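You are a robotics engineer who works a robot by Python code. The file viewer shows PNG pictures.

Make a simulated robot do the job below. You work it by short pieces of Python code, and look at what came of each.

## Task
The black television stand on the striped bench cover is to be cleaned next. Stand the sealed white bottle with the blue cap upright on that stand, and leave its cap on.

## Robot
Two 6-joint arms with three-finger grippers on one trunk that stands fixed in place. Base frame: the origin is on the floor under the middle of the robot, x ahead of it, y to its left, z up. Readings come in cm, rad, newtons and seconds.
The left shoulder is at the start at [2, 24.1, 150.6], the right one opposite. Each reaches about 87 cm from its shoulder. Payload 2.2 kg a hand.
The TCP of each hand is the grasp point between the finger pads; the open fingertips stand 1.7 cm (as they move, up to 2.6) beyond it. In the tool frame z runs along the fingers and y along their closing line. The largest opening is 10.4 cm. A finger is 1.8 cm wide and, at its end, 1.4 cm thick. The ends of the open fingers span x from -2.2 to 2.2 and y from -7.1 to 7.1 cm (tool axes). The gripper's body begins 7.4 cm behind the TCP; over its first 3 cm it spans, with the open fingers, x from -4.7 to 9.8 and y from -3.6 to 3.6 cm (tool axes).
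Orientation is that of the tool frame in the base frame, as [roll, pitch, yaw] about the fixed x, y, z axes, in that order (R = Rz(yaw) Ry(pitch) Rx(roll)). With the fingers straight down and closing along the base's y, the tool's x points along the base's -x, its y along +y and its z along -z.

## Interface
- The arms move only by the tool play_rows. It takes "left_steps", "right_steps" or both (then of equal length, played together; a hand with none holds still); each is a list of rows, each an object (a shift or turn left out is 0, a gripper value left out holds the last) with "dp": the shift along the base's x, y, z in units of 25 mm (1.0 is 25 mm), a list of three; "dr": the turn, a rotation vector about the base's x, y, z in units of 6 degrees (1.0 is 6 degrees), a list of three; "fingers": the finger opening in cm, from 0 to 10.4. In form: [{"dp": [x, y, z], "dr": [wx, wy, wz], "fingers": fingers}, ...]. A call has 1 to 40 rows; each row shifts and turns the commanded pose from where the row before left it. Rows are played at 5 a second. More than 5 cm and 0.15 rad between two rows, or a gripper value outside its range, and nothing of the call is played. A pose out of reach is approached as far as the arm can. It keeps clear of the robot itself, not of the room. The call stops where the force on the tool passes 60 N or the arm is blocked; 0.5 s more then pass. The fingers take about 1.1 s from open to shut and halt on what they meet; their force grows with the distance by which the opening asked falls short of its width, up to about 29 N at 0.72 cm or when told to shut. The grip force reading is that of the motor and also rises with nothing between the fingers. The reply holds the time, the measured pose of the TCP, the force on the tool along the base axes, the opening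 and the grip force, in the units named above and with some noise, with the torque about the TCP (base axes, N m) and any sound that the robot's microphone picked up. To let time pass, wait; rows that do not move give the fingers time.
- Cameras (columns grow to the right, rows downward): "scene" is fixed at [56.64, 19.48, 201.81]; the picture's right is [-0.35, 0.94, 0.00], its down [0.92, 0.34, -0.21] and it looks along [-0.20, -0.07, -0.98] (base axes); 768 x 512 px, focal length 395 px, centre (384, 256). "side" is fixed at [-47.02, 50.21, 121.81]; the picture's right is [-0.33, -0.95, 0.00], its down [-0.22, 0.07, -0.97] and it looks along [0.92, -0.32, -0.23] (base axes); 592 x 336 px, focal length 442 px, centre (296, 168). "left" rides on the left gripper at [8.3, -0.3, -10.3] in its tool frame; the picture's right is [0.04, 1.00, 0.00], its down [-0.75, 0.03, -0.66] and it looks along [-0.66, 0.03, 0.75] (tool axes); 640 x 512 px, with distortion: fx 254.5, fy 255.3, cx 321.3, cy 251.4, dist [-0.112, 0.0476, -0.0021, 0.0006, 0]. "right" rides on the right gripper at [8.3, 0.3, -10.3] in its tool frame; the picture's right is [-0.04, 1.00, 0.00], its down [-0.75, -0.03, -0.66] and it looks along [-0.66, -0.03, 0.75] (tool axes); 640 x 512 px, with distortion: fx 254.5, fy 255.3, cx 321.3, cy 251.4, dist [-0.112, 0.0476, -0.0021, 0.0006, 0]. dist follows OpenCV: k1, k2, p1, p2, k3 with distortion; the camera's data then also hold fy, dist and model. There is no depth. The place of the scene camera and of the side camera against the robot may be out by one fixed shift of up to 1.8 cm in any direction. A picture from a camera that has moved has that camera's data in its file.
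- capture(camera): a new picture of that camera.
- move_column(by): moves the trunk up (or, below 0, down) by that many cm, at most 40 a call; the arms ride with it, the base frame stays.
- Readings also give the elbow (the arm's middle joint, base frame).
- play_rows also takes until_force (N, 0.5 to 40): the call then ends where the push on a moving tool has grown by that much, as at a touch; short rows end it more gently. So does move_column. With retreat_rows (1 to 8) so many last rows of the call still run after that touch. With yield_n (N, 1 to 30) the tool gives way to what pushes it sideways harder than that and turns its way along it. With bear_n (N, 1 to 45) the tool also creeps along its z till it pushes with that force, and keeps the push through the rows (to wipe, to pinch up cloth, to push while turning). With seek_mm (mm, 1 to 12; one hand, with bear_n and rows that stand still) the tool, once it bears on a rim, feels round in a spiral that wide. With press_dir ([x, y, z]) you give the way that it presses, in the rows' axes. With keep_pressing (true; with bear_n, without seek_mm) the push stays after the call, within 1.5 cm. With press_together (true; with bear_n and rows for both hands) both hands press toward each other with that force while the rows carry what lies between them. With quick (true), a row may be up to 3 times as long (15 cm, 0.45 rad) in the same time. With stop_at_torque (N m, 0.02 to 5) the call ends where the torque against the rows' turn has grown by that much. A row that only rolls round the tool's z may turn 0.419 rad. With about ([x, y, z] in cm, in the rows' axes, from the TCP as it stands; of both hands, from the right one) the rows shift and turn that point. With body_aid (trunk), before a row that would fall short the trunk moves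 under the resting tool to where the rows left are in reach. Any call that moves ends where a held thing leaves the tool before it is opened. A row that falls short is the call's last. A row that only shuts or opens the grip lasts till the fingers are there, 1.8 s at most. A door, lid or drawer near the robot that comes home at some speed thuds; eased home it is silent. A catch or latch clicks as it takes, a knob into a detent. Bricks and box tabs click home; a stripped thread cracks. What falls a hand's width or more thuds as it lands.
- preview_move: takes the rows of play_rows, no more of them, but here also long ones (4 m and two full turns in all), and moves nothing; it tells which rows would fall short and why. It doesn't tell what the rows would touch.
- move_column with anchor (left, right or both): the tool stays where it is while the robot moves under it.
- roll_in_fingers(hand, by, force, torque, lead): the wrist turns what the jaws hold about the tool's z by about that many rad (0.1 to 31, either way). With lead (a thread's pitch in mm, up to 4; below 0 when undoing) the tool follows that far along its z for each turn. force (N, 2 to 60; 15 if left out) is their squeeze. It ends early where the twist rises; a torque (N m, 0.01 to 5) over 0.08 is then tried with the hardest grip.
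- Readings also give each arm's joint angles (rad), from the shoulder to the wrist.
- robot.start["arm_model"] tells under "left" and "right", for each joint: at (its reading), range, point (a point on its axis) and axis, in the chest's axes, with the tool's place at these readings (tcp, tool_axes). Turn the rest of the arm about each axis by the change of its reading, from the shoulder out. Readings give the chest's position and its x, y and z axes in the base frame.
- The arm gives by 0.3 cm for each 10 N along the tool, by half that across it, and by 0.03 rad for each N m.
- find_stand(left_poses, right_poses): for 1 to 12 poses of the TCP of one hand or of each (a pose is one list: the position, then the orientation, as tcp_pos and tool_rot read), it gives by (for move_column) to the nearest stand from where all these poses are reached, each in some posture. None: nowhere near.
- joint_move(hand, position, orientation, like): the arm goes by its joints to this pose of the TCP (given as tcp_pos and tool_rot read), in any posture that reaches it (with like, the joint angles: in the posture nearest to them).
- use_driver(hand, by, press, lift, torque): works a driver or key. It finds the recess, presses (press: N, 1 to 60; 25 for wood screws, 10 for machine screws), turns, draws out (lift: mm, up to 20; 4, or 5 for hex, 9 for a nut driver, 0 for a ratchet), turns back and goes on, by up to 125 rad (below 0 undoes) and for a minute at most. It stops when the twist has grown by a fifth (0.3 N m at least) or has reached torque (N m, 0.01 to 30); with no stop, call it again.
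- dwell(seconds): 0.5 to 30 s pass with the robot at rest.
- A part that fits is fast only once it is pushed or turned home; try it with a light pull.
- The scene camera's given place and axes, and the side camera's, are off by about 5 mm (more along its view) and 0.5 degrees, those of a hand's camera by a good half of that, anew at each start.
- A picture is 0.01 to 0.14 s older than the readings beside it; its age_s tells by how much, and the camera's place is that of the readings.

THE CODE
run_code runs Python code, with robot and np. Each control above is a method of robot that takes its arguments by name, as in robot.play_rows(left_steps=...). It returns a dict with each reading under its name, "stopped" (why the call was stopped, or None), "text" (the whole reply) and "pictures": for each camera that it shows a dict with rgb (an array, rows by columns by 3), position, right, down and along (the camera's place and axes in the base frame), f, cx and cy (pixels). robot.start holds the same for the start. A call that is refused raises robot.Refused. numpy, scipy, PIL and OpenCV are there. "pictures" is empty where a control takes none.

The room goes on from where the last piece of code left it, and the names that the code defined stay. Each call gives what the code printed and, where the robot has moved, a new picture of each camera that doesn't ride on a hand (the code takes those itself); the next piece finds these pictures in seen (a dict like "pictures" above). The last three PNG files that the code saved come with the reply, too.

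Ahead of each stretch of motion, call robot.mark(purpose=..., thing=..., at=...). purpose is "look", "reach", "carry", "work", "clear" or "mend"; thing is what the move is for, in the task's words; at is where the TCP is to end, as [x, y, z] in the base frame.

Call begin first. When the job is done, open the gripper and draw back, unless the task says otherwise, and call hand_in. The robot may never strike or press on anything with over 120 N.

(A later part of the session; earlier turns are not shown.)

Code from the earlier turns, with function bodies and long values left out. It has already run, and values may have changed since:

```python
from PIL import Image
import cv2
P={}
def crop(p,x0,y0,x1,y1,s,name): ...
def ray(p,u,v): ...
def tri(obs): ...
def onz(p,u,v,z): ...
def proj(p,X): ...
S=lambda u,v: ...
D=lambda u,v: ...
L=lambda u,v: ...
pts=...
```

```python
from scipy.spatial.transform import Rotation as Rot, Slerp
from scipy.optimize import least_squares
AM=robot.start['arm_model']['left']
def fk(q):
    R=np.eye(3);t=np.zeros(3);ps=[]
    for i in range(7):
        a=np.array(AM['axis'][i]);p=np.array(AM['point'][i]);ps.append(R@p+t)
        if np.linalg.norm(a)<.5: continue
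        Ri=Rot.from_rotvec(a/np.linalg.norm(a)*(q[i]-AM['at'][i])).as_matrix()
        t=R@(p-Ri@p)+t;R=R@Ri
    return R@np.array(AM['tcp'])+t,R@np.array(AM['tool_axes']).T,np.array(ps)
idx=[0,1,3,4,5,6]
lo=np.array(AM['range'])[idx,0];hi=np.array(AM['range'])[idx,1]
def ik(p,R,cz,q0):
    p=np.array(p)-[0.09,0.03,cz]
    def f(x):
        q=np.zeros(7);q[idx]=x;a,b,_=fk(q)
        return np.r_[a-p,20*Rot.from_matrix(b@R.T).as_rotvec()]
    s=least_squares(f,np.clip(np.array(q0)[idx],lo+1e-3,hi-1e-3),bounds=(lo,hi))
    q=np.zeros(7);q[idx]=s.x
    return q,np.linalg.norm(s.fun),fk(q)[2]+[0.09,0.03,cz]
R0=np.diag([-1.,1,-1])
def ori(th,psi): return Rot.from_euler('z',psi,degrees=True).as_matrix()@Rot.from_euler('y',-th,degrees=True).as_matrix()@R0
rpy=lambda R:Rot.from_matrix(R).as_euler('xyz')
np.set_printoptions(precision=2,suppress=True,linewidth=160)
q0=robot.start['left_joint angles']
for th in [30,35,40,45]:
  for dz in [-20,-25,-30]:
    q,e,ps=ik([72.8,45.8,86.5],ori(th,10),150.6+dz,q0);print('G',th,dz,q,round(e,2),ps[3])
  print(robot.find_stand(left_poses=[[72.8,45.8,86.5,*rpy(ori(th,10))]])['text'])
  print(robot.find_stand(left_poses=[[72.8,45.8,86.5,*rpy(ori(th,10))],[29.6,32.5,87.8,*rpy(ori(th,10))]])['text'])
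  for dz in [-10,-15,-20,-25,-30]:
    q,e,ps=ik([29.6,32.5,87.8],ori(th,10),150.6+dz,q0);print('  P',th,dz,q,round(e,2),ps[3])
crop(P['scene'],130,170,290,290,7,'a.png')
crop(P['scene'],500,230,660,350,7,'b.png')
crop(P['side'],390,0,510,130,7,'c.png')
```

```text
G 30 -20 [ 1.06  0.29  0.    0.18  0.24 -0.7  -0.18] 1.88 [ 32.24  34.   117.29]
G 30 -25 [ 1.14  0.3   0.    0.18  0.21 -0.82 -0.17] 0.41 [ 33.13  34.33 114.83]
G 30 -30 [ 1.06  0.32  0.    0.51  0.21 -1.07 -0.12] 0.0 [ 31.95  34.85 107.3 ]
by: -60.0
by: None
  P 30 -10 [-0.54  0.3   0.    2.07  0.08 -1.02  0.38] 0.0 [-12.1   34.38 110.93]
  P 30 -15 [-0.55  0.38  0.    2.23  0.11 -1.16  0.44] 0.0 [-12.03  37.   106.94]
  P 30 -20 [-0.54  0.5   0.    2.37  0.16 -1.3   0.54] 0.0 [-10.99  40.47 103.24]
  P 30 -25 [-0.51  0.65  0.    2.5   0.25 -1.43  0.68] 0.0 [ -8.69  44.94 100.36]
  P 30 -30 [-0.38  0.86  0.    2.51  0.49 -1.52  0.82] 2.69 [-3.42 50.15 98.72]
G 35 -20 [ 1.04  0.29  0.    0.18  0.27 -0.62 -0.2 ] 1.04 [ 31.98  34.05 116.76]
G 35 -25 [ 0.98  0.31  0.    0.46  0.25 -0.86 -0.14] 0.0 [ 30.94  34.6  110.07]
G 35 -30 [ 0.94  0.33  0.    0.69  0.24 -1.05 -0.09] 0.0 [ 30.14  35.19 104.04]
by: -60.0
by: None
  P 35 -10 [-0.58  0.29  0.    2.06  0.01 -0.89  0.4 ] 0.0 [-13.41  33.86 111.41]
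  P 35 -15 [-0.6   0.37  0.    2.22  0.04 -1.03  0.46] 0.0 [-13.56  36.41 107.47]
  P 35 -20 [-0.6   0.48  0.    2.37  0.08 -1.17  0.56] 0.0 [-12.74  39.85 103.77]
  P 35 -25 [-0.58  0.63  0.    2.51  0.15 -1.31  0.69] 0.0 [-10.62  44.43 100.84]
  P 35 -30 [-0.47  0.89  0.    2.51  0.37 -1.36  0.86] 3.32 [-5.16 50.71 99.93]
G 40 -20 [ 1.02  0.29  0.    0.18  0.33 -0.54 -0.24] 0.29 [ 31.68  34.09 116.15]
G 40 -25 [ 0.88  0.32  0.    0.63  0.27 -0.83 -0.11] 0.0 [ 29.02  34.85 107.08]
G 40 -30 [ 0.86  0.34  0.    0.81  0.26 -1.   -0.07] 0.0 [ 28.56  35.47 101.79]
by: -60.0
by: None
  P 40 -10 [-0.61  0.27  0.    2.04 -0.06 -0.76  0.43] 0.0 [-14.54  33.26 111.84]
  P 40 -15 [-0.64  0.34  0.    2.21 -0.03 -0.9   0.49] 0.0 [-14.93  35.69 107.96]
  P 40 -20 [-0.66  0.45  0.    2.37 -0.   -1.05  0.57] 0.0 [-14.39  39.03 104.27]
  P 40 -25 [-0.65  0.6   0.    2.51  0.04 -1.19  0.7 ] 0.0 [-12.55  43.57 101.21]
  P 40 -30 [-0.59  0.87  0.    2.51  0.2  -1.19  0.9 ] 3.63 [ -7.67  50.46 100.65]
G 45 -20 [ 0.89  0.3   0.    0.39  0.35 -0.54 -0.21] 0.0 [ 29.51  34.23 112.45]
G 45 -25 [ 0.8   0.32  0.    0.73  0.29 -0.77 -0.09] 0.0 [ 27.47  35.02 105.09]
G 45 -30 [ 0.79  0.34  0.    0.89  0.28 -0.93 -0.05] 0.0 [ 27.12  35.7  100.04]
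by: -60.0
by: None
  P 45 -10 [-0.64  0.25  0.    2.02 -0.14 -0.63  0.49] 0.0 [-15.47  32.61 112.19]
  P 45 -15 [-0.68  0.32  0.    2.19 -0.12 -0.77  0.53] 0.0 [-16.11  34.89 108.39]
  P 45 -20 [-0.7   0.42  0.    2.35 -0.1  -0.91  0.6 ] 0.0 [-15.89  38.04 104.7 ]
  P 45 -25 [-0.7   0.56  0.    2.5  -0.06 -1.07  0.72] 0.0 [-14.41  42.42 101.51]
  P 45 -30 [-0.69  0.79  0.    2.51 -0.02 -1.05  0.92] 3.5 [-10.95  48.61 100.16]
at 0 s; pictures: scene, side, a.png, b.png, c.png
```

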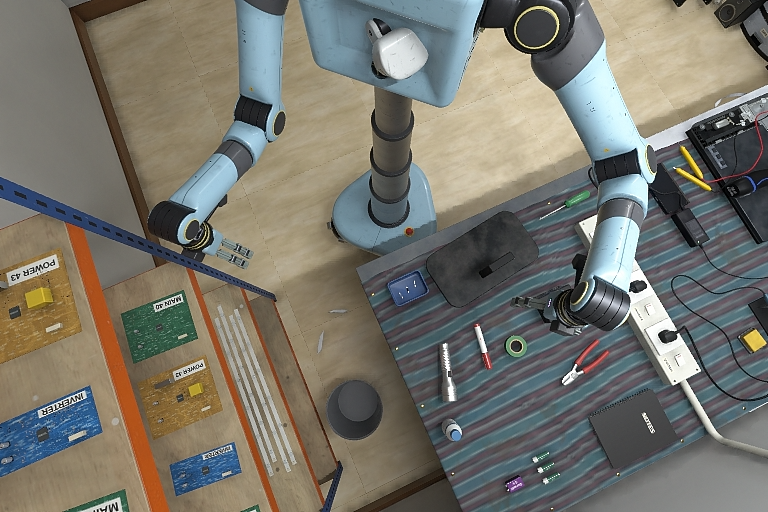

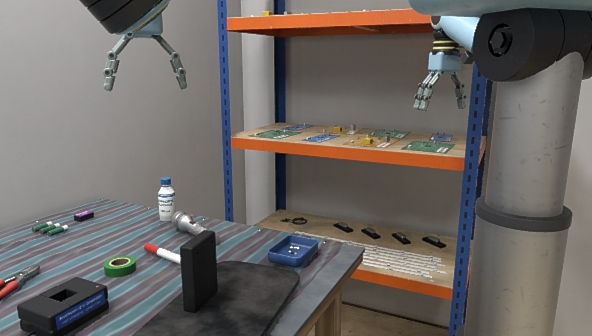

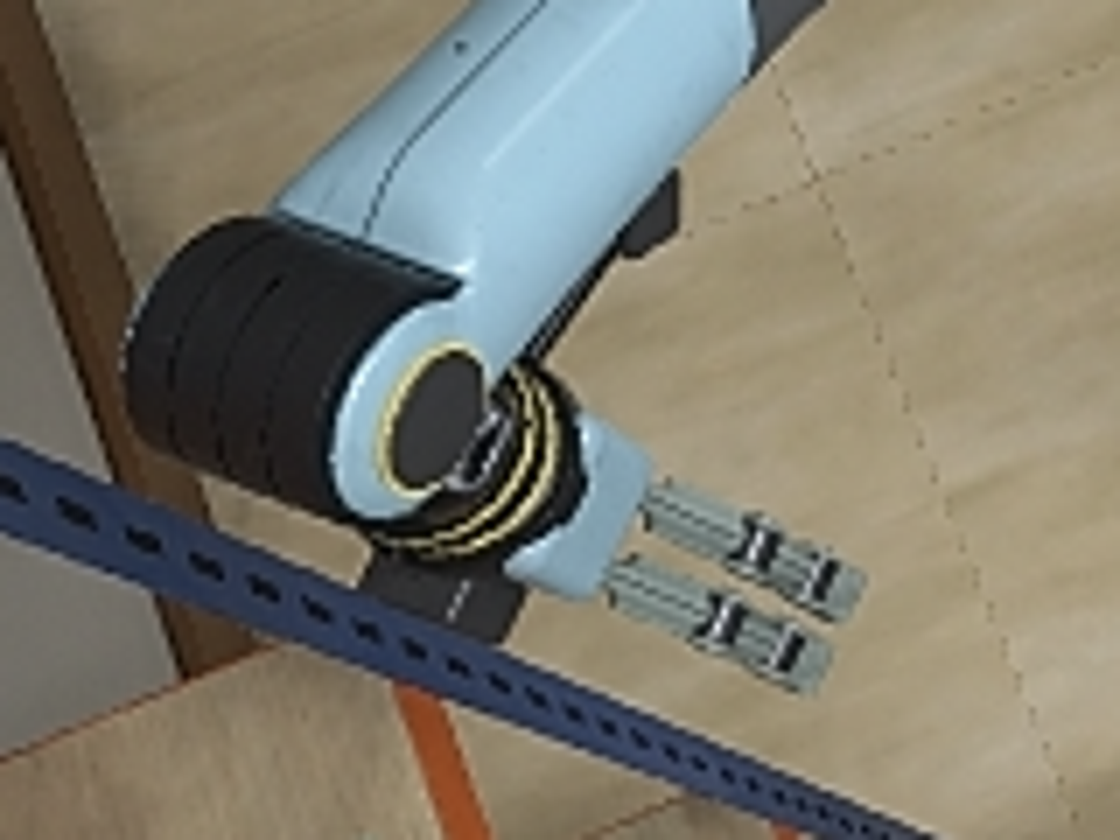

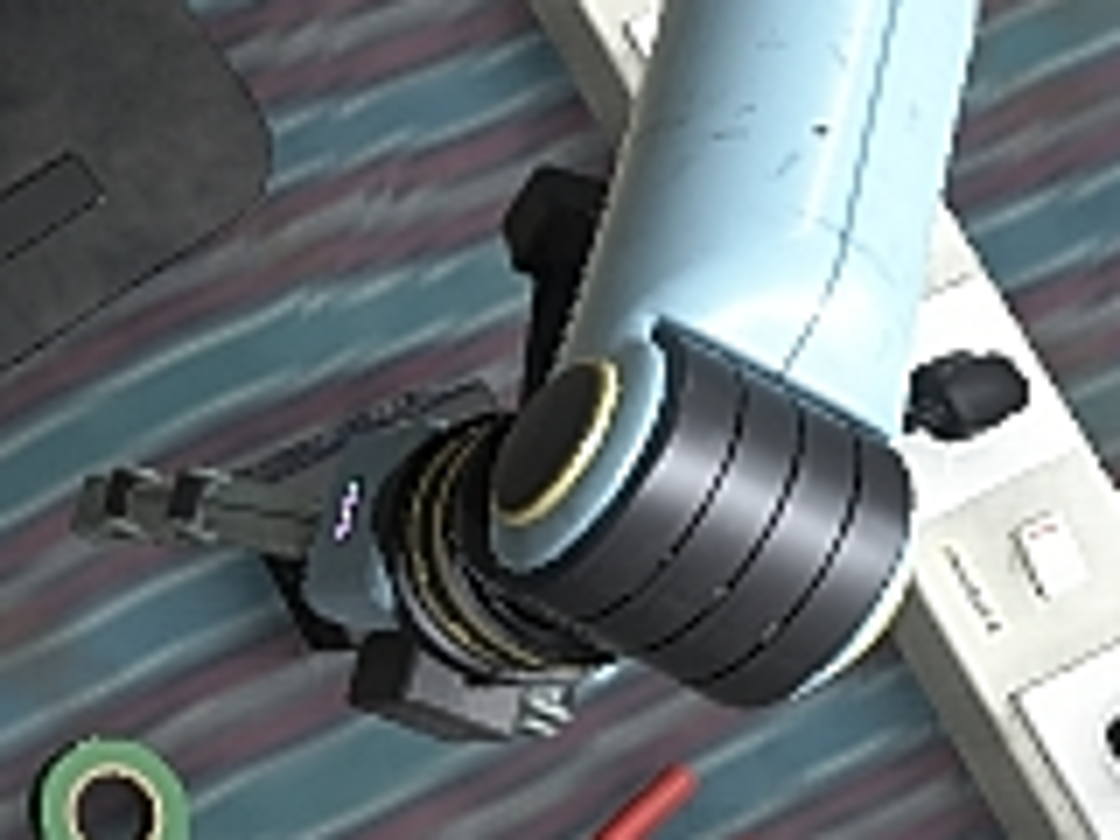

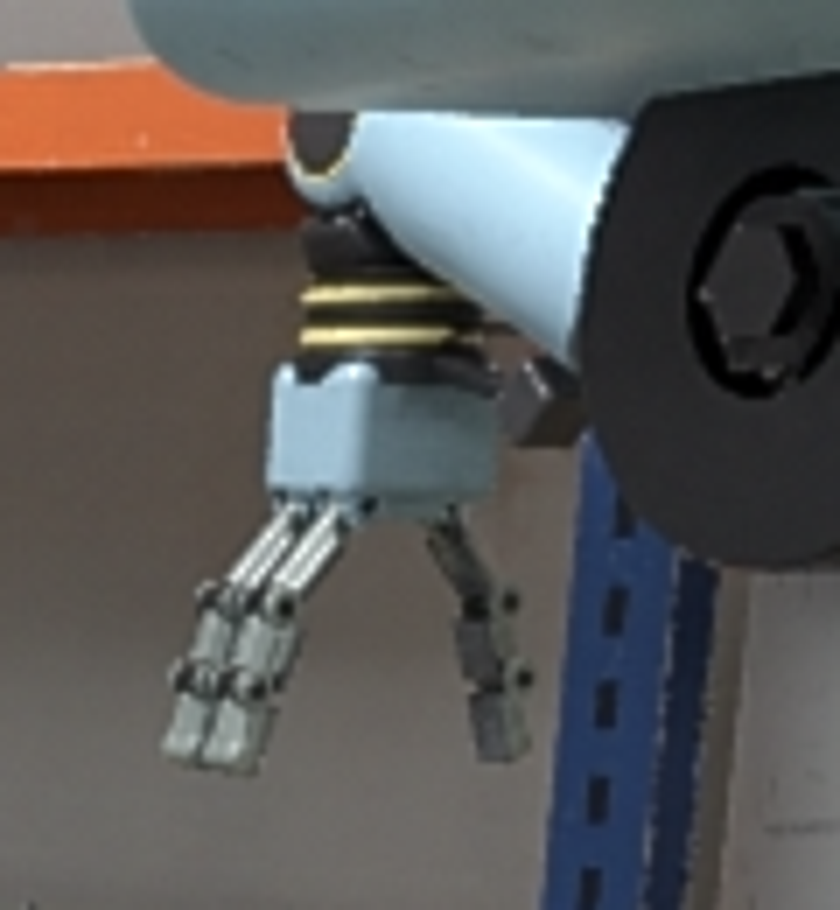

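```python
for th in [30,40,45,50,60,75,90]:
    print(th,[(x,robot.find_stand(left_poses=[[x,24.1+(x-2)*21.7/70.8,86.5,*rpy(ori(th,15))]])['text'][4:]) for x in [56,60,64,68,70,71,72,72.8,75]])
def rows_between(p0,Ra,p1,Rb,n):
    dp=(np.array(p1)-np.array(p0))/2.5/n;dr=Rot.from_matrix(Rb@Ra.T).as_rotvec()/np.radians(6)/n
    return [{'dp':dp.tolist(),'dr':dr.tolist()} for _ in range(n)]
p0=np.array(robot.start['left_tcp_pos'])
for th in [35,40,45]:
  for dz in [25,30,35]:
    print(th,dz,robot.preview_move(left_steps=rows_between(p0,R0,[72.8,45.8,86.5+dz],ori(th,10),10))['text'])
```

```text
30 [(56, '-20.0'), (60, '-30.0'), (64, '-40.0'), (68, '-50.0'), (70, '-50.0'), (71, '-60.0'), (72, '-60.0'), (72.8, '-60.0'), (75, '-60.0')]
40 [(56, '-20.0'), (60, '-30.0'), (64, '-30.0'), (68, '-40.0'), (70, '-50.0'), (71, '-50.0'), (72, '-60.0'), (72.8, '-60.0'), (75, '-60.0')]
45 [(56, '-20.0'), (60, '-30.0'), (64, '-30.0'), (68, '-40.0'), (70, '-50.0'), (71, '-50.0'), (72, '-50.0'), (72.8, '-60.0'), (75, '-60.0')]
50 [(56, '-20.0'), (60, '-20.0'), (64, '-30.0'), (68, '-40.0'), (70, '-40.0'), (71, '-50.0'), (72, '-50.0'), (72.8, '-50.0'), (75, '-60.0')]
60 [(56, '-20.0'), (60, '-20.0'), (64, '-30.0'), (68, '-40.0'), (70, '-40.0'), (71, '-40.0'), (72, '-40.0'), (72.8, '-50.0'), (75, '-50.0')]
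75 [(56, '-20.0'), (60, '-30.0'), (64, '-30.0'), (68, '-40.0'), (70, '-40.0'), (71, '-40.0'), (72, '-40.0'), (72.8, '-50.0'), (75, '-50.0')]
solution.py:74: UserWarning: Gimbal lock detected. Setting third angle to zero since it is not possible to uniquely determine all angles.
90 [(56, '-30.0'), (60, '-30.0'), (64, '-40.0'), (68, '-40.0'), (70, '-40.0'), (71, '-50.0'), (72, '-50.0'), (72.8, '-50.0'), (75, '-50.0')]
35 25 every row is in reach
35 30 every row is in reach
35 35 every row is in reach
40 25 every row is in reach
40 30 every row is in reach
40 35 every row is in reach
45 25 every row is in reach
45 30 every row is in reach
45 35 every row is in reach
at 0 s; pictures: scene, side
```

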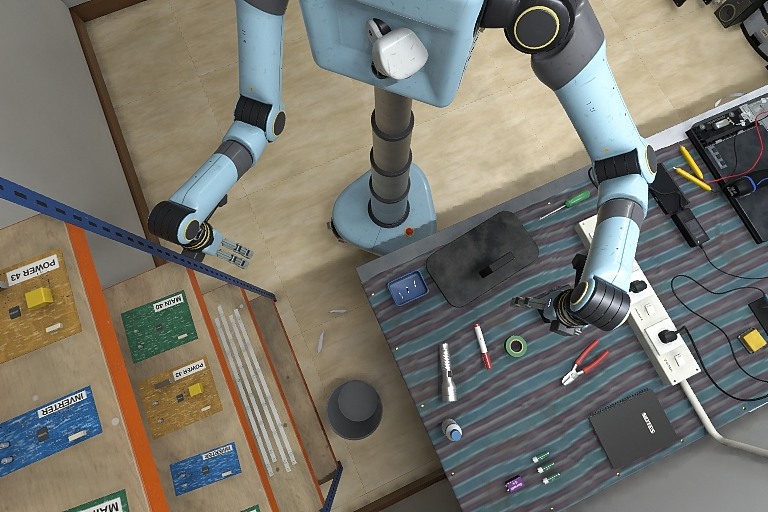

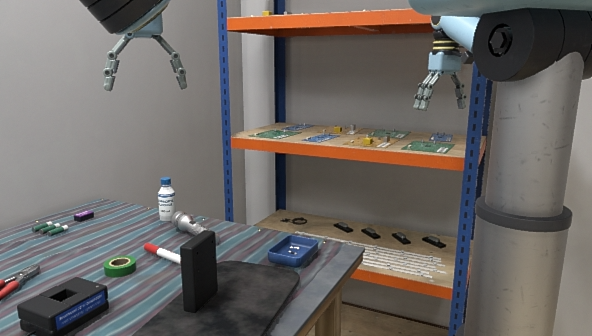

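```python
TH,PSI=40,12
Rg=ori(TH,PSI);G=np.array([72.9,45.9,86.2]);pre=G-10*Rg[:,2]
def show(r): print(r['text'])
def pose(r): return np.array(r['left_tcp_pos']),Rot.from_euler('xyz',r['left_tool_rot']).as_matrix()
def ease(n,a=0.25):
    t=(np.arange(n)+.5)/n;v=np.minimum(1,np.minimum(t,1-t)/a);return np.r_[0,np.cumsum(v)/v.sum()]
def path_rows(ps,Rs,fs=None):
    rows=[]
    for i in range(1,len(ps)):
        row={'dp':((np.array(ps[i])-ps[i-1])/2.5).tolist(),'dr':(Rot.from_matrix(Rs[i]@Rs[i-1].T).as_rotvec()/np.radians(6)).tolist()}
        if fs is not None and fs[i] is not None: row['fingers']=float(fs[i])
        rows.append(row)
    return rows
def line(pa,Ra,pb,Rb,n,f=None):
    s=np.clip(ease(n),0,1);sl=Slerp([0,1],Rot.from_matrix([Ra,Rb]))
    return path_rows([pa+(np.array(pb)-pa)*k for k in s],sl(s).as_matrix(),None if f is None else [f]*(n+1))
print(robot.preview_move(left_steps=line(p0,R0,pre+[0,0,25],Rg,12))['text'])
robot.mark(purpose='reach',thing='sealed white bottle with the blue cap',at=G.tolist())
r=robot.move_column(by=-25);show(r)
L1=robot.capture(camera='left')['pictures']['left']
p,R=pose(r)
rows=line(p,R,pre,Rg,12,f=9.0)
pv=robot.preview_move(left_steps=rows)['text'];print(pv)
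if r['stopped'] is None and 'every row is in reach' in pv and abs(p[2]-93.56)<1.5:
    r=robot.play_rows(left_steps=rows);show(r)
L2=robot.capture(camera='left')['pictures']['left']
crop(L1,0,0,640,512,2,'a.png');crop(L2,0,0,640,512,2,'b.png')
```

```text
every row is in reach
t: 3.6
left_tcp_pos: [40.38, 48.66, 93.73]
left_tool_rot: [-3.141, -0.001, -3.141]
left_wrist_force: [-0.9, -0.3, 0.6]
left_ft_torque: [0.06, 0.01, 0.0]
left_grip_width: 10.41
left_grip_force: 0.2
left_joint angles: [0.236, 0.948, 0.0, 1.792, 0.997, -1.895, 0.188]
left_elbow: [9.67, 52.12, 106.26]
right_tcp_pos: [51.27, -24.21, 85.65]
right_tool_rot: [3.14, -0.021, -3.14]
right_wrist_force: [-0.1, 0.4, 0.4]
right_ft_torque: [0.02, -0.01, 0.03]
right_grip_width: 10.37
right_grip_force: 0.0
right_joint angles: [0.518, 0.002, 0.0, 1.508, 0.003, -2.012, 0.0]
right_elbow: [21.58, -24.53, 96.23]
trunk travel left (down, up): [-44.8, 29.4]
chest position: [0.89, 0.12, 125.53]
chest axes: [[0.9994, 0.0, -0.0357], [0.0, 1.0, -0.0001], [0.0357, 0.0001, 0.9994]]
every row is in reach
t: 6.5
left_tcp_pos: [66.72, 44.48, 93.81]
left_tool_rot: [3.14, 0.698, -2.931]
left_wrist_force: [0.0, 0.0, 0.1]
left_ft_torque: [0.02, 0.02, 0.03]
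left_grip_width: 8.98
left_grip_force: 0.0
left_joint angles: [0.625, 0.407, 0.0, 1.344, 0.283, -1.257, 0.112]
left_elbow: [22.95, 37.43, 100.98]
right_tcp_pos: [51.31, -24.11, 85.37]
right_tool_rot: [3.14, -0.021, -3.14]
right_wrist_force: [-0.2, 0.0, -0.2]
right_ft_torque: [0.01, 0.03, -0.02]
right_grip_width: 10.37
right_grip_force: 0.1
right_joint angles: [0.518, 0.002, 0.0, 1.506, 0.003, -2.012, 0.0]
right_elbow: [21.58, -24.53, 96.23]
left joints allow a turn about the tool's z of: [2.967, -2.793]
trunk travel left (down, up): [-44.8, 29.4]
chest position: [0.89, 0.13, 125.52]
chest axes: [[0.9994, 0.0, -0.0358], [0.0, 1.0, -0.0002], [0.0358, 0.0002, 0.9994]]
at 6 s; pictures: scene, side, a.png, b.png
```

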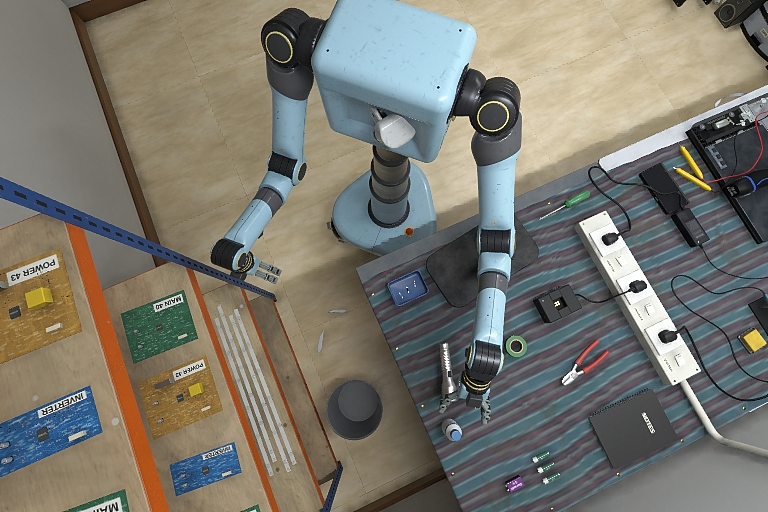

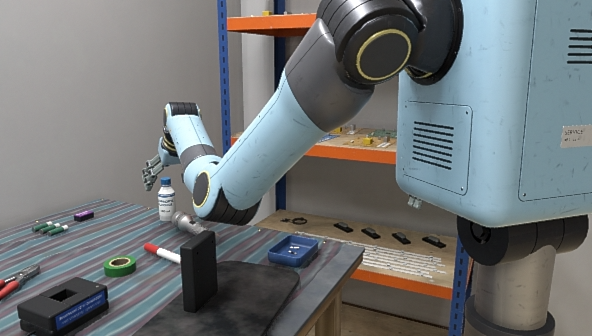

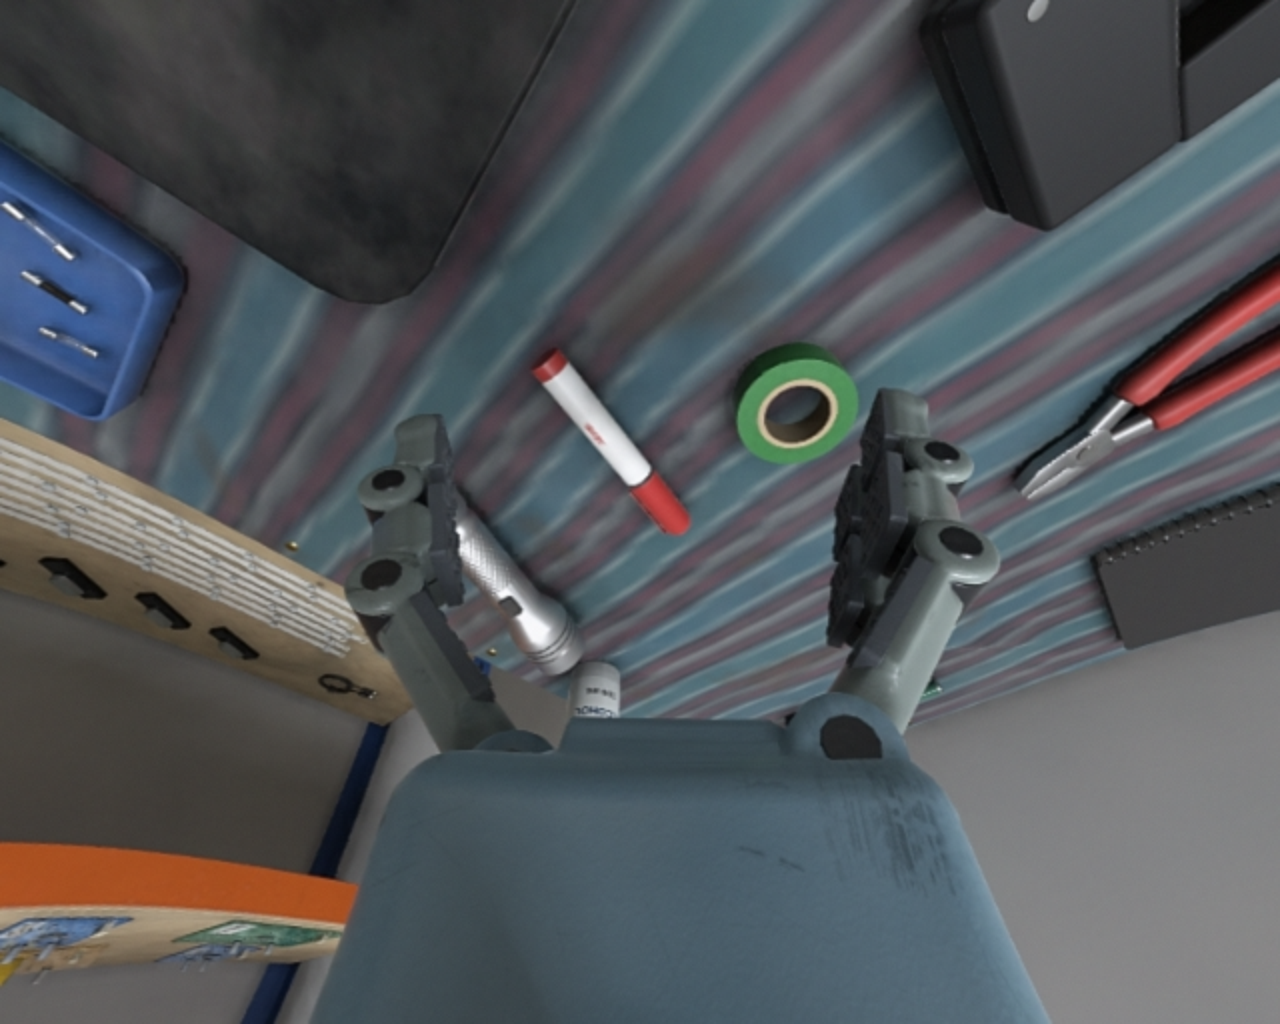

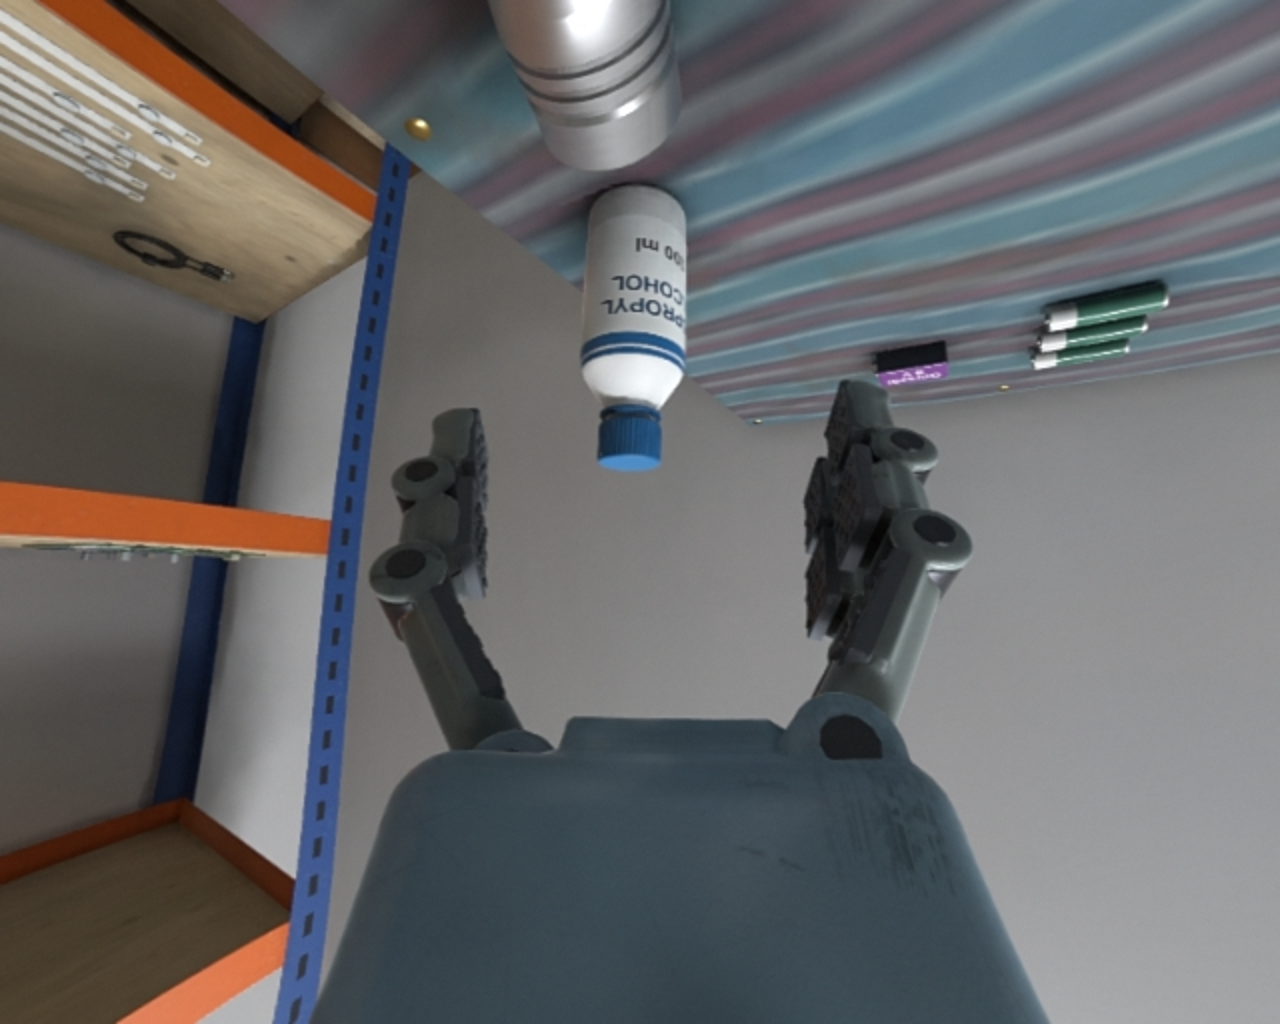

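```python
L0=P['left']
A=lambda u,v:(L2,u/2,v/2);B=lambda u,v:(L1,u/2,v/2)
cap0=(L0,270+387/12,220+743/12);capS=(P['scene'],430+532/20,410+522/20)
print('cap',tri([cap0,A(630,462)]),tri([capS,A(630,462)]),tri([cap0,capS,A(630,462)]))
print('pin3',tri([L(537,477),A(418,128)]),tri([L(537,477),B(492,652),A(418,128)]),tri([S(290,904),A(418,128)]))
print('pin2',tri([L(410,381),B(292,546)]))
print('tape',tri([L(732,268),B(797,413)]))
print('plate corner',tri([L(500,200),B(380,303)]))
print('base front',onz(*A(638,184),80),onz(*A(638,184),79.7))
c=tri([cap0,A(630,462)])[0]
def drawcyl(p,c,rings,name,box,s):
    im=np.array(Image.fromarray(p['rgb']).crop(box).resize(((box[2]-box[0])*s,(box[3]-box[1])*s),Image.BICUBIC))
    for z,rr in rings:
        for a in np.linspace(0,2*np.pi,40):
            u=(proj(p,[c[0]+rr*np.cos(a),c[1]+rr*np.sin(a),z])-box[:2])*s
            cv2.circle(im,(int(u[0]),int(u[1])),1,(255,0,0),-1)
    Image.fromarray(im).save(name)
drawcyl(L2,c,[(80,2.2),(88,2.2),(c[2],1.3)],'a.png',(240,60,400,260),5)
crop(seen['side'],120,160,380,336,5,'b.png')
for dz in [-25,-17,-15,-13,-10]:
    q=r['left_joint angles'];out=[]
    for k in np.linspace(0,1,9):
        pp=np.array([72.9,45.9,86.2+25+dz])*(1-k)+k*np.array([28.5,31.5,92])
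        q,e,ps=ik(pp,Rg,150.6+dz,q);out.append(ps[3].round(0).tolist())
    print(dz,out)
```

```text
cap (array([73.84, 46.02, 91.44]), [0.15, 0.15]) (array([72.68, 45.59, 91.78]), [0.04, 0.04]) (array([72.89, 45.81, 91.84]), [0.47, 0.33, 0.17])
pin3 (array([70.13, 37.32, 81.1 ]), [0.19, 0.19]) (array([71.39, 36.93, 79.66]), [0.24, 0.1, 0.24]) (array([70.17, 36.71, 80.8 ]), [0.39, 0.39])
pin2 (array([58.41, 24.45, 79.88]), [0.07, 0.07])
tape (array([45.27, 57.11, 81.64]), [0.06, 0.06])
plate corner (array([40.45, 36.94, 81.36]), [0.06, 0.06])
base front [71.92 45.44 80.  ] [72.25 45.51 79.7 ]
-25 [[29.0, 35.0, 107.0], [23.0, 36.0, 101.0], [17.0, 37.0, 98.0], [12.0, 38.0, 96.0], [7.0, 40.0, 95.0], [3.0, 41.0, 96.0], [-2.0, 43.0, 97.0], [-7.0, 44.0, 99.0], [-11.0, 44.0, 101.0]]
-17 [[29.0, 35.0, 115.0], [23.0, 36.0, 109.0], [17.0, 36.0, 105.0], [12.0, 37.0, 103.0], [6.0, 38.0, 103.0], [1.0, 39.0, 103.0], [-4.0, 39.0, 103.0], [-10.0, 39.0, 105.0], [-16.0, 37.0, 107.0]]
-15 [[29.0, 35.0, 117.0], [23.0, 35.0, 111.0], [17.0, 36.0, 107.0], [12.0, 37.0, 105.0], [6.0, 38.0, 104.0], [1.0, 39.0, 104.0], [-5.0, 39.0, 105.0], [-10.0, 38.0, 106.0], [-16.0, 35.0, 108.0]]
-13 [[29.0, 35.0, 119.0], [23.0, 35.0, 113.0], [17.0, 36.0, 109.0], [11.0, 37.0, 107.0], [6.0, 38.0, 106.0], [1.0, 38.0, 106.0], [-5.0, 38.0, 107.0], [-11.0, 37.0, 108.0], [-16.0, 34.0, 110.0]]
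-10 [[29.0, 35.0, 122.0], [23.0, 35.0, 115.0], [17.0, 36.0, 112.0], [11.0, 37.0, 110.0], [6.0, 37.0, 109.0], [0.0, 37.0, 109.0], [-5.0, 37.0, 109.0], [-11.0, 35.0, 111.0], [-16.0, 33.0, 113.0]]
at 6 s; pictures: a.png, b.png
```

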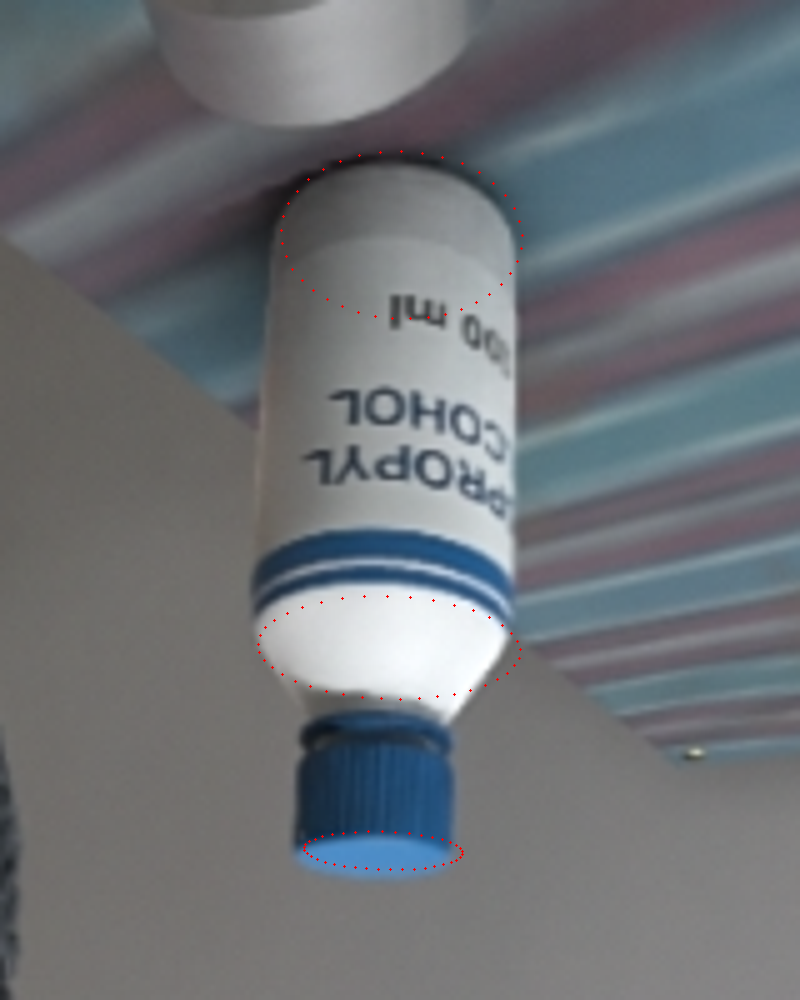

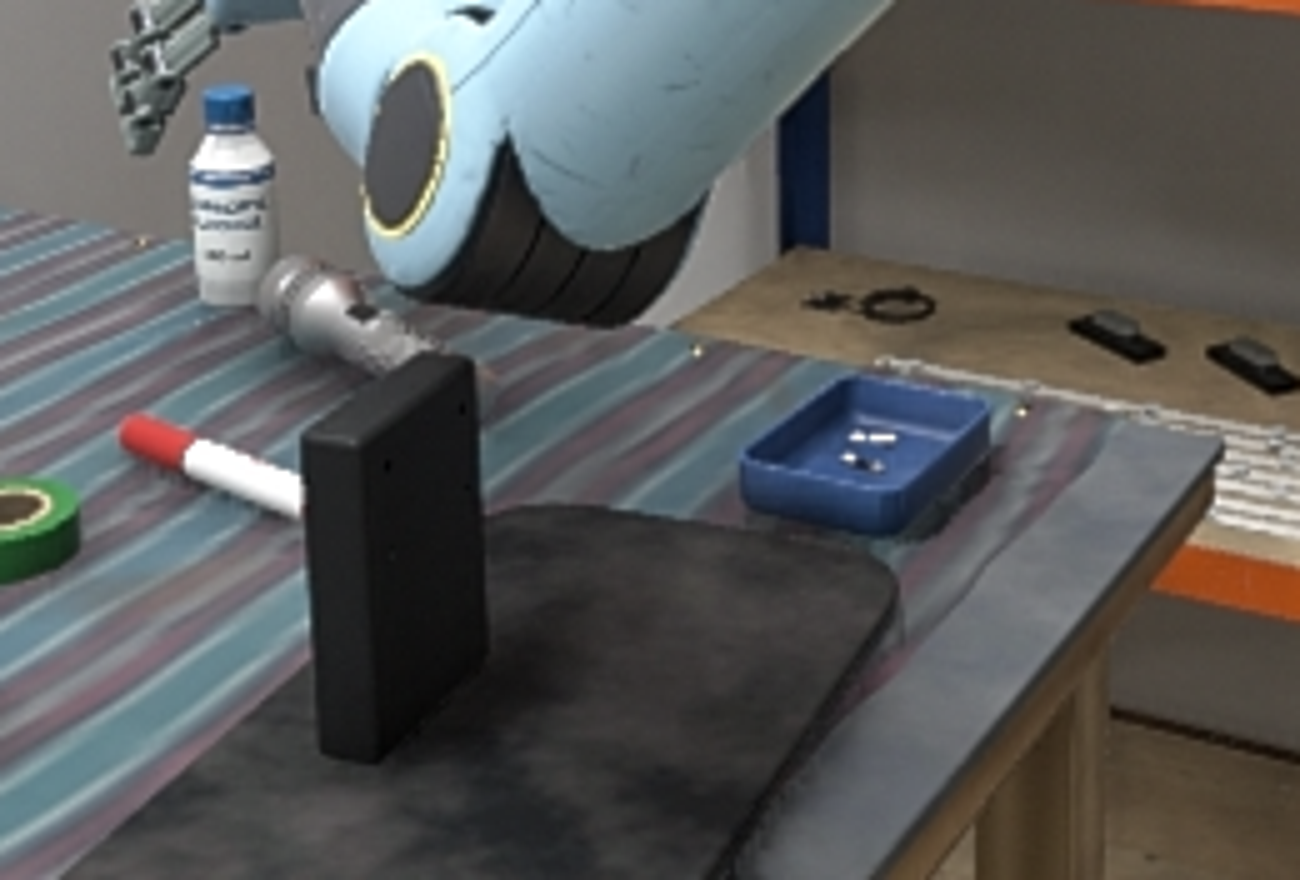

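```python
G=np.array([73.7,45.88,85.9])
p,R=pose(r)
rows=line(p,R,G,Rg,7)
pv=robot.preview_move(left_steps=rows)['text'];print(pv)
assert 'every row is in reach' in pv
robot.mark(purpose='reach',thing='sealed white bottle with the blue cap',at=G.tolist())
r=robot.play_rows(left_steps=rows);show(r)
L3=robot.capture(camera='left')['pictures']['left']
drawcyl(L3,pose(r)[0],[(79.9,2.2),(87.8,2.2),(91.55,1.3)],'a.png',(0,0,640,512),2)
```

```text
every row is in reach
t: 8.2
left_tcp_pos: [73.62, 45.89, 85.83]
left_tool_rot: [-3.141, 0.696, -2.934]
left_wrist_force: [0.1, 0.5, 0.3]
left_ft_torque: [0.01, -0.01, 0.03]
left_grip_width: 8.98
left_grip_force: 0.1
left_joint angles: [0.909, 0.312, 0.0, 0.616, 0.241, -0.82, -0.065]
left_elbow: [29.97, 34.75, 107.19]
right_tcp_pos: [51.31, -24.12, 85.36]
right_tool_rot: [3.14, -0.021, -3.14]
right_wrist_force: [-0.4, 0.3, 0.7]
right_ft_torque: [0.03, 0.04, -0.04]
right_grip_width: 10.37
right_grip_force: 0.1
right_joint angles: [0.518, 0.002, 0.0, 1.506, 0.003, -2.012, 0.0]
right_elbow: [21.58, -24.53, 96.23]
left joints allow a turn about the tool's z of: [2.793, -2.967]
trunk travel left (down, up): [-44.8, 29.4]
chest position: [0.89, 0.11, 125.52]
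chest axes: [[0.9994, 0.0, -0.0358], [0.0, 1.0, -0.0001], [0.0358, 0.0001, 0.9994]]
at 8 s; pictures: scene, side, a.png
```

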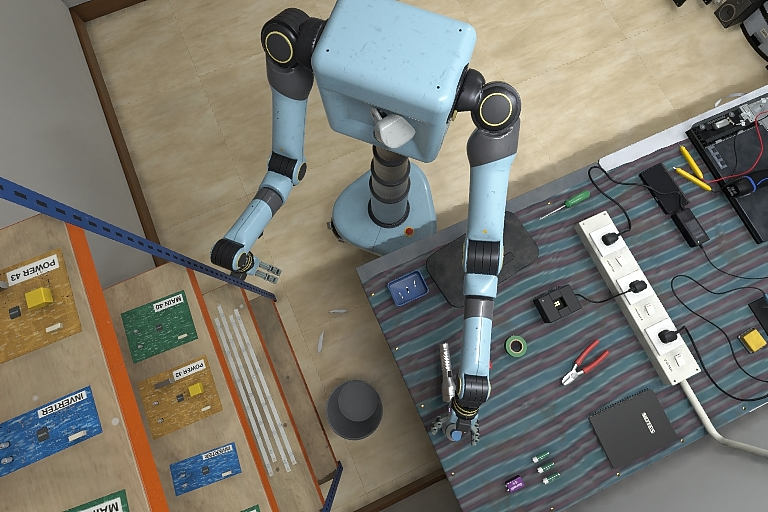

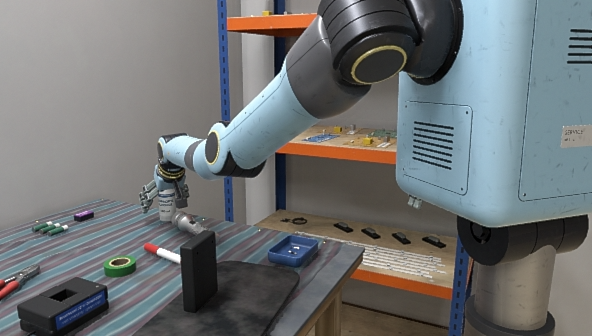

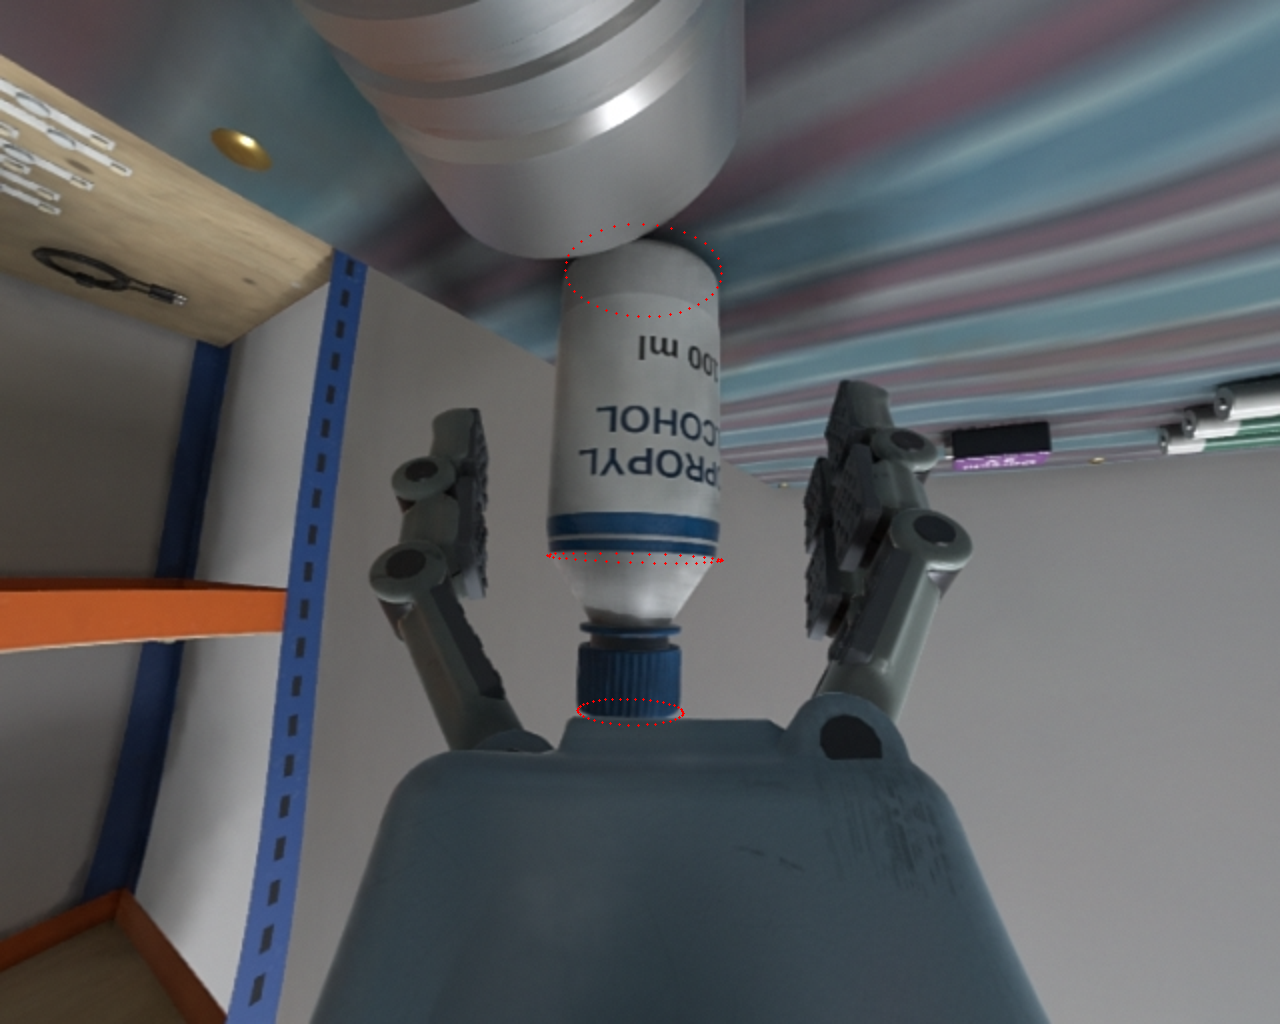

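```python
C=lambda u,v:(L3,u/2,v/2);A5=lambda u,v:(L2,240+u/5,60+v/5)
print('band top front',tri([A5(385,584),C(633,551)]))
print('band low front',tri([A5(387,529),C(634,513)]))
print('base front',tri([A5(396,163),C(643,238)]))
print('cap top front',tri([A5(376,836),C(629,717)]))
print('pin3',tri([A(418,128),C(241,149)]))
print(L3['position'])
```

```text
band top front (array([71.89, 45.47, 87.72]), [0.01, 0.01])
band low front (array([71.69, 45.43, 86.9 ]), [0.02, 0.02])
base front (array([72.68, 45.63, 79.36]), [0.01, 0.01])
cap top front (array([72.74, 45.66, 91.47]), [0.01, 0.01])
pin3 (array([71.22, 36.81, 80.02]), [0.01, 0.01])
[60.96 43.05 88.44]
at 8 s; pictures: none, as the robot has not moved
```

```python
G=np.array([73.95,45.93,85.85])
robot.mark(purpose='reach',thing='sealed white bottle with the blue cap',at=G.tolist())
rows=[{'dp':[0.06,0.01,0],'fingers':7.6},{'dp':[0.06,0.01,0],'fingers':6.2},{'fingers':3.8},{}]
r=robot.play_rows(left_steps=rows);show(r)
L4=robot.capture(camera='left')['pictures']['left']
drawcyl(L4,pose(r)[0],[(79.9,2.2),(87.8,2.2),(91.55,1.3)],'a.png',(0,0,640,512),2)
pg,Rgm=pose(r)
```

```text
t: 9.8
left_tcp_pos: [73.89, 45.96, 85.79]
left_tool_rot: [3.139, 0.698, -2.936]
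left_wrist_force: [2.1, 1.2, 0.8]
left_mean force: [0.48, 0.05, 0.86]
left_ft_torque: [0.05, -0.04, 0.01]
left_grip_width: 4.15
left_grip_force: 10.8
left_joint angles: [0.934, 0.309, 0.0, 0.572, 0.237, -0.798, -0.073]
left_elbow: [30.38, 34.77, 107.46]
right_tcp_pos: [51.32, -24.13, 85.36]
right_tool_rot: [3.14, -0.021, -3.14]
right_wrist_force: [0.5, 0.6, 0.6]
right_mean force: [-0.47, -0.23, -0.24]
right_ft_torque: [0.02, -0.02, 0.0]
right_grip_width: 10.37
right_grip_force: 0.1
right_joint angles: [0.518, 0.002, 0.0, 1.506, 0.003, -2.012, 0.0]
right_elbow: [21.58, -24.53, 96.23]
left joints allow a turn about the tool's z of: [2.793, -2.967]
trunk travel left (down, up): [-44.8, 29.4]
chest position: [0.9, 0.1, 125.52]
chest axes: [[0.9994, 0.0, -0.0358], [0.0, 1.0, 0.0], [0.0358, 0.0, 0.9994]]
at 10 s; pictures: scene, side, a.png
```

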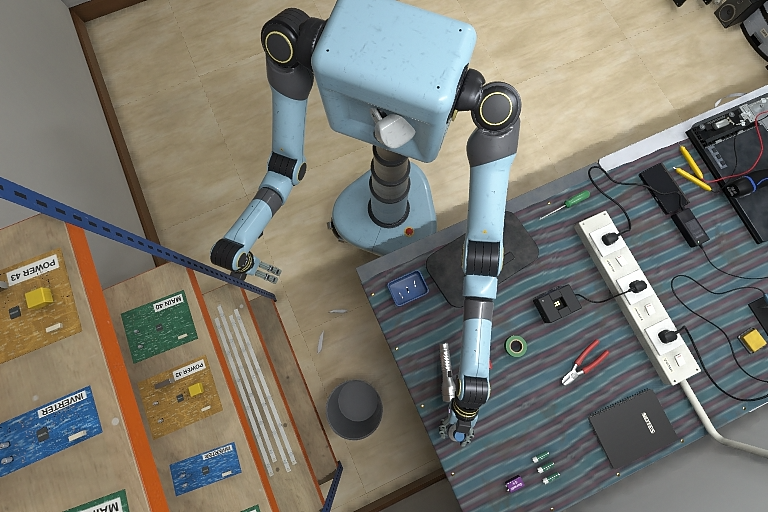

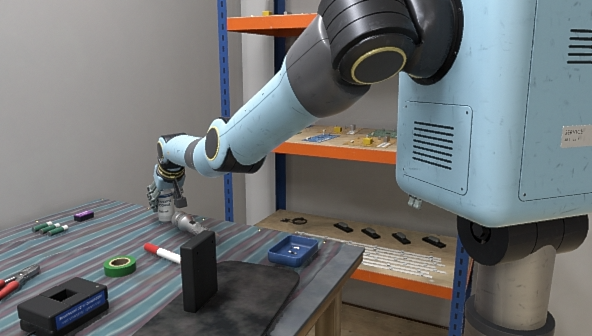

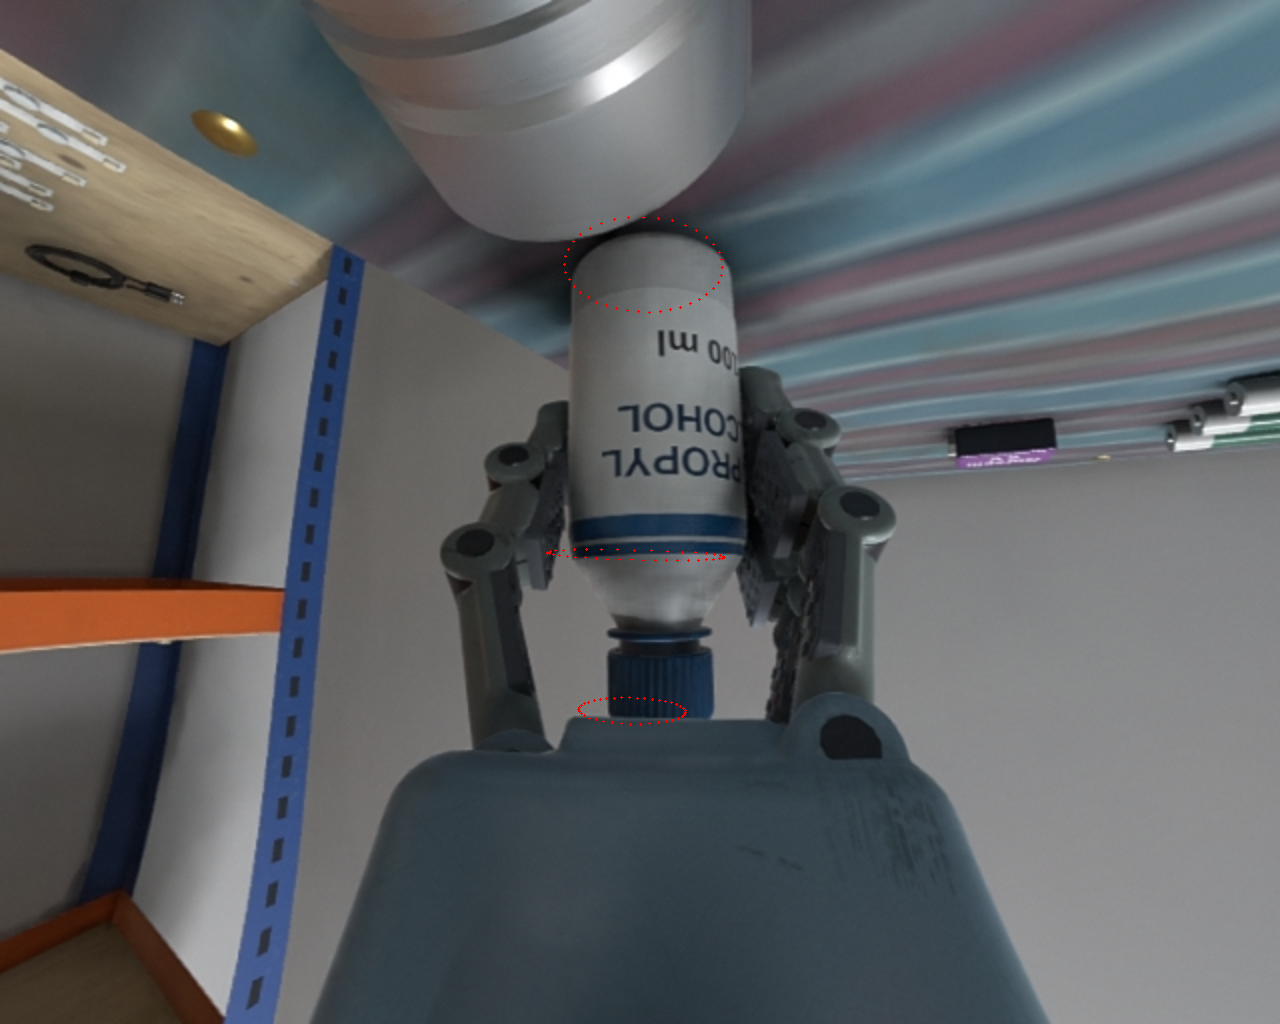

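```python
T=np.array([29.6,31.7,87.3])
robot.mark(purpose='carry',thing='sealed white bottle with the blue cap',at=T.tolist())
r=robot.move_column(by=12);show(r)
L5=robot.capture(camera='left')['pictures']['left']
drawcyl(L5,pose(r)[0],[(z-85.8+pose(r)[0][2],rr) for z,rr in [(79.9,2.2),(87.8,2.2),(91.55,1.3)]],'a.png',(0,0,640,512),2)
```

```text
t: 11.9
left_tcp_pos: [73.89, 46.03, 97.73]
left_tool_rot: [-3.141, 0.695, -2.935]
left_wrist_force: [-0.2, 0.4, -0.7]
left_ft_torque: [0.02, 0.0, 0.0]
left_grip_width: 4.15
left_grip_force: 10.9
left_joint angles: [0.969, 0.302, 0.0, 0.449, 0.236, -0.74, -0.098]
left_elbow: [30.61, 34.2, 121.29]
right_tcp_pos: [51.32, -24.11, 97.28]
right_tool_rot: [3.14, -0.021, -3.14]
right_wrist_force: [-0.3, 0.3, -0.1]
right_ft_torque: [-0.03, 0.0, -0.01]
right_grip_width: 10.37
right_grip_force: 0.0
right_joint angles: [0.51, 0.002, 0.0, 1.471, 0.003, -1.995, 0.0]
right_elbow: [21.53, -24.32, 108.92]
trunk travel left (down, up): [-56.8, 17.4]
chest position: [0.32, 0.02, 137.57]
chest axes: [[1.0, 0.0, -0.0085], [0.0, 1.0, -0.0002], [0.0085, 0.0002, 1.0]]
at 12 s; pictures: scene, side, a.png
```

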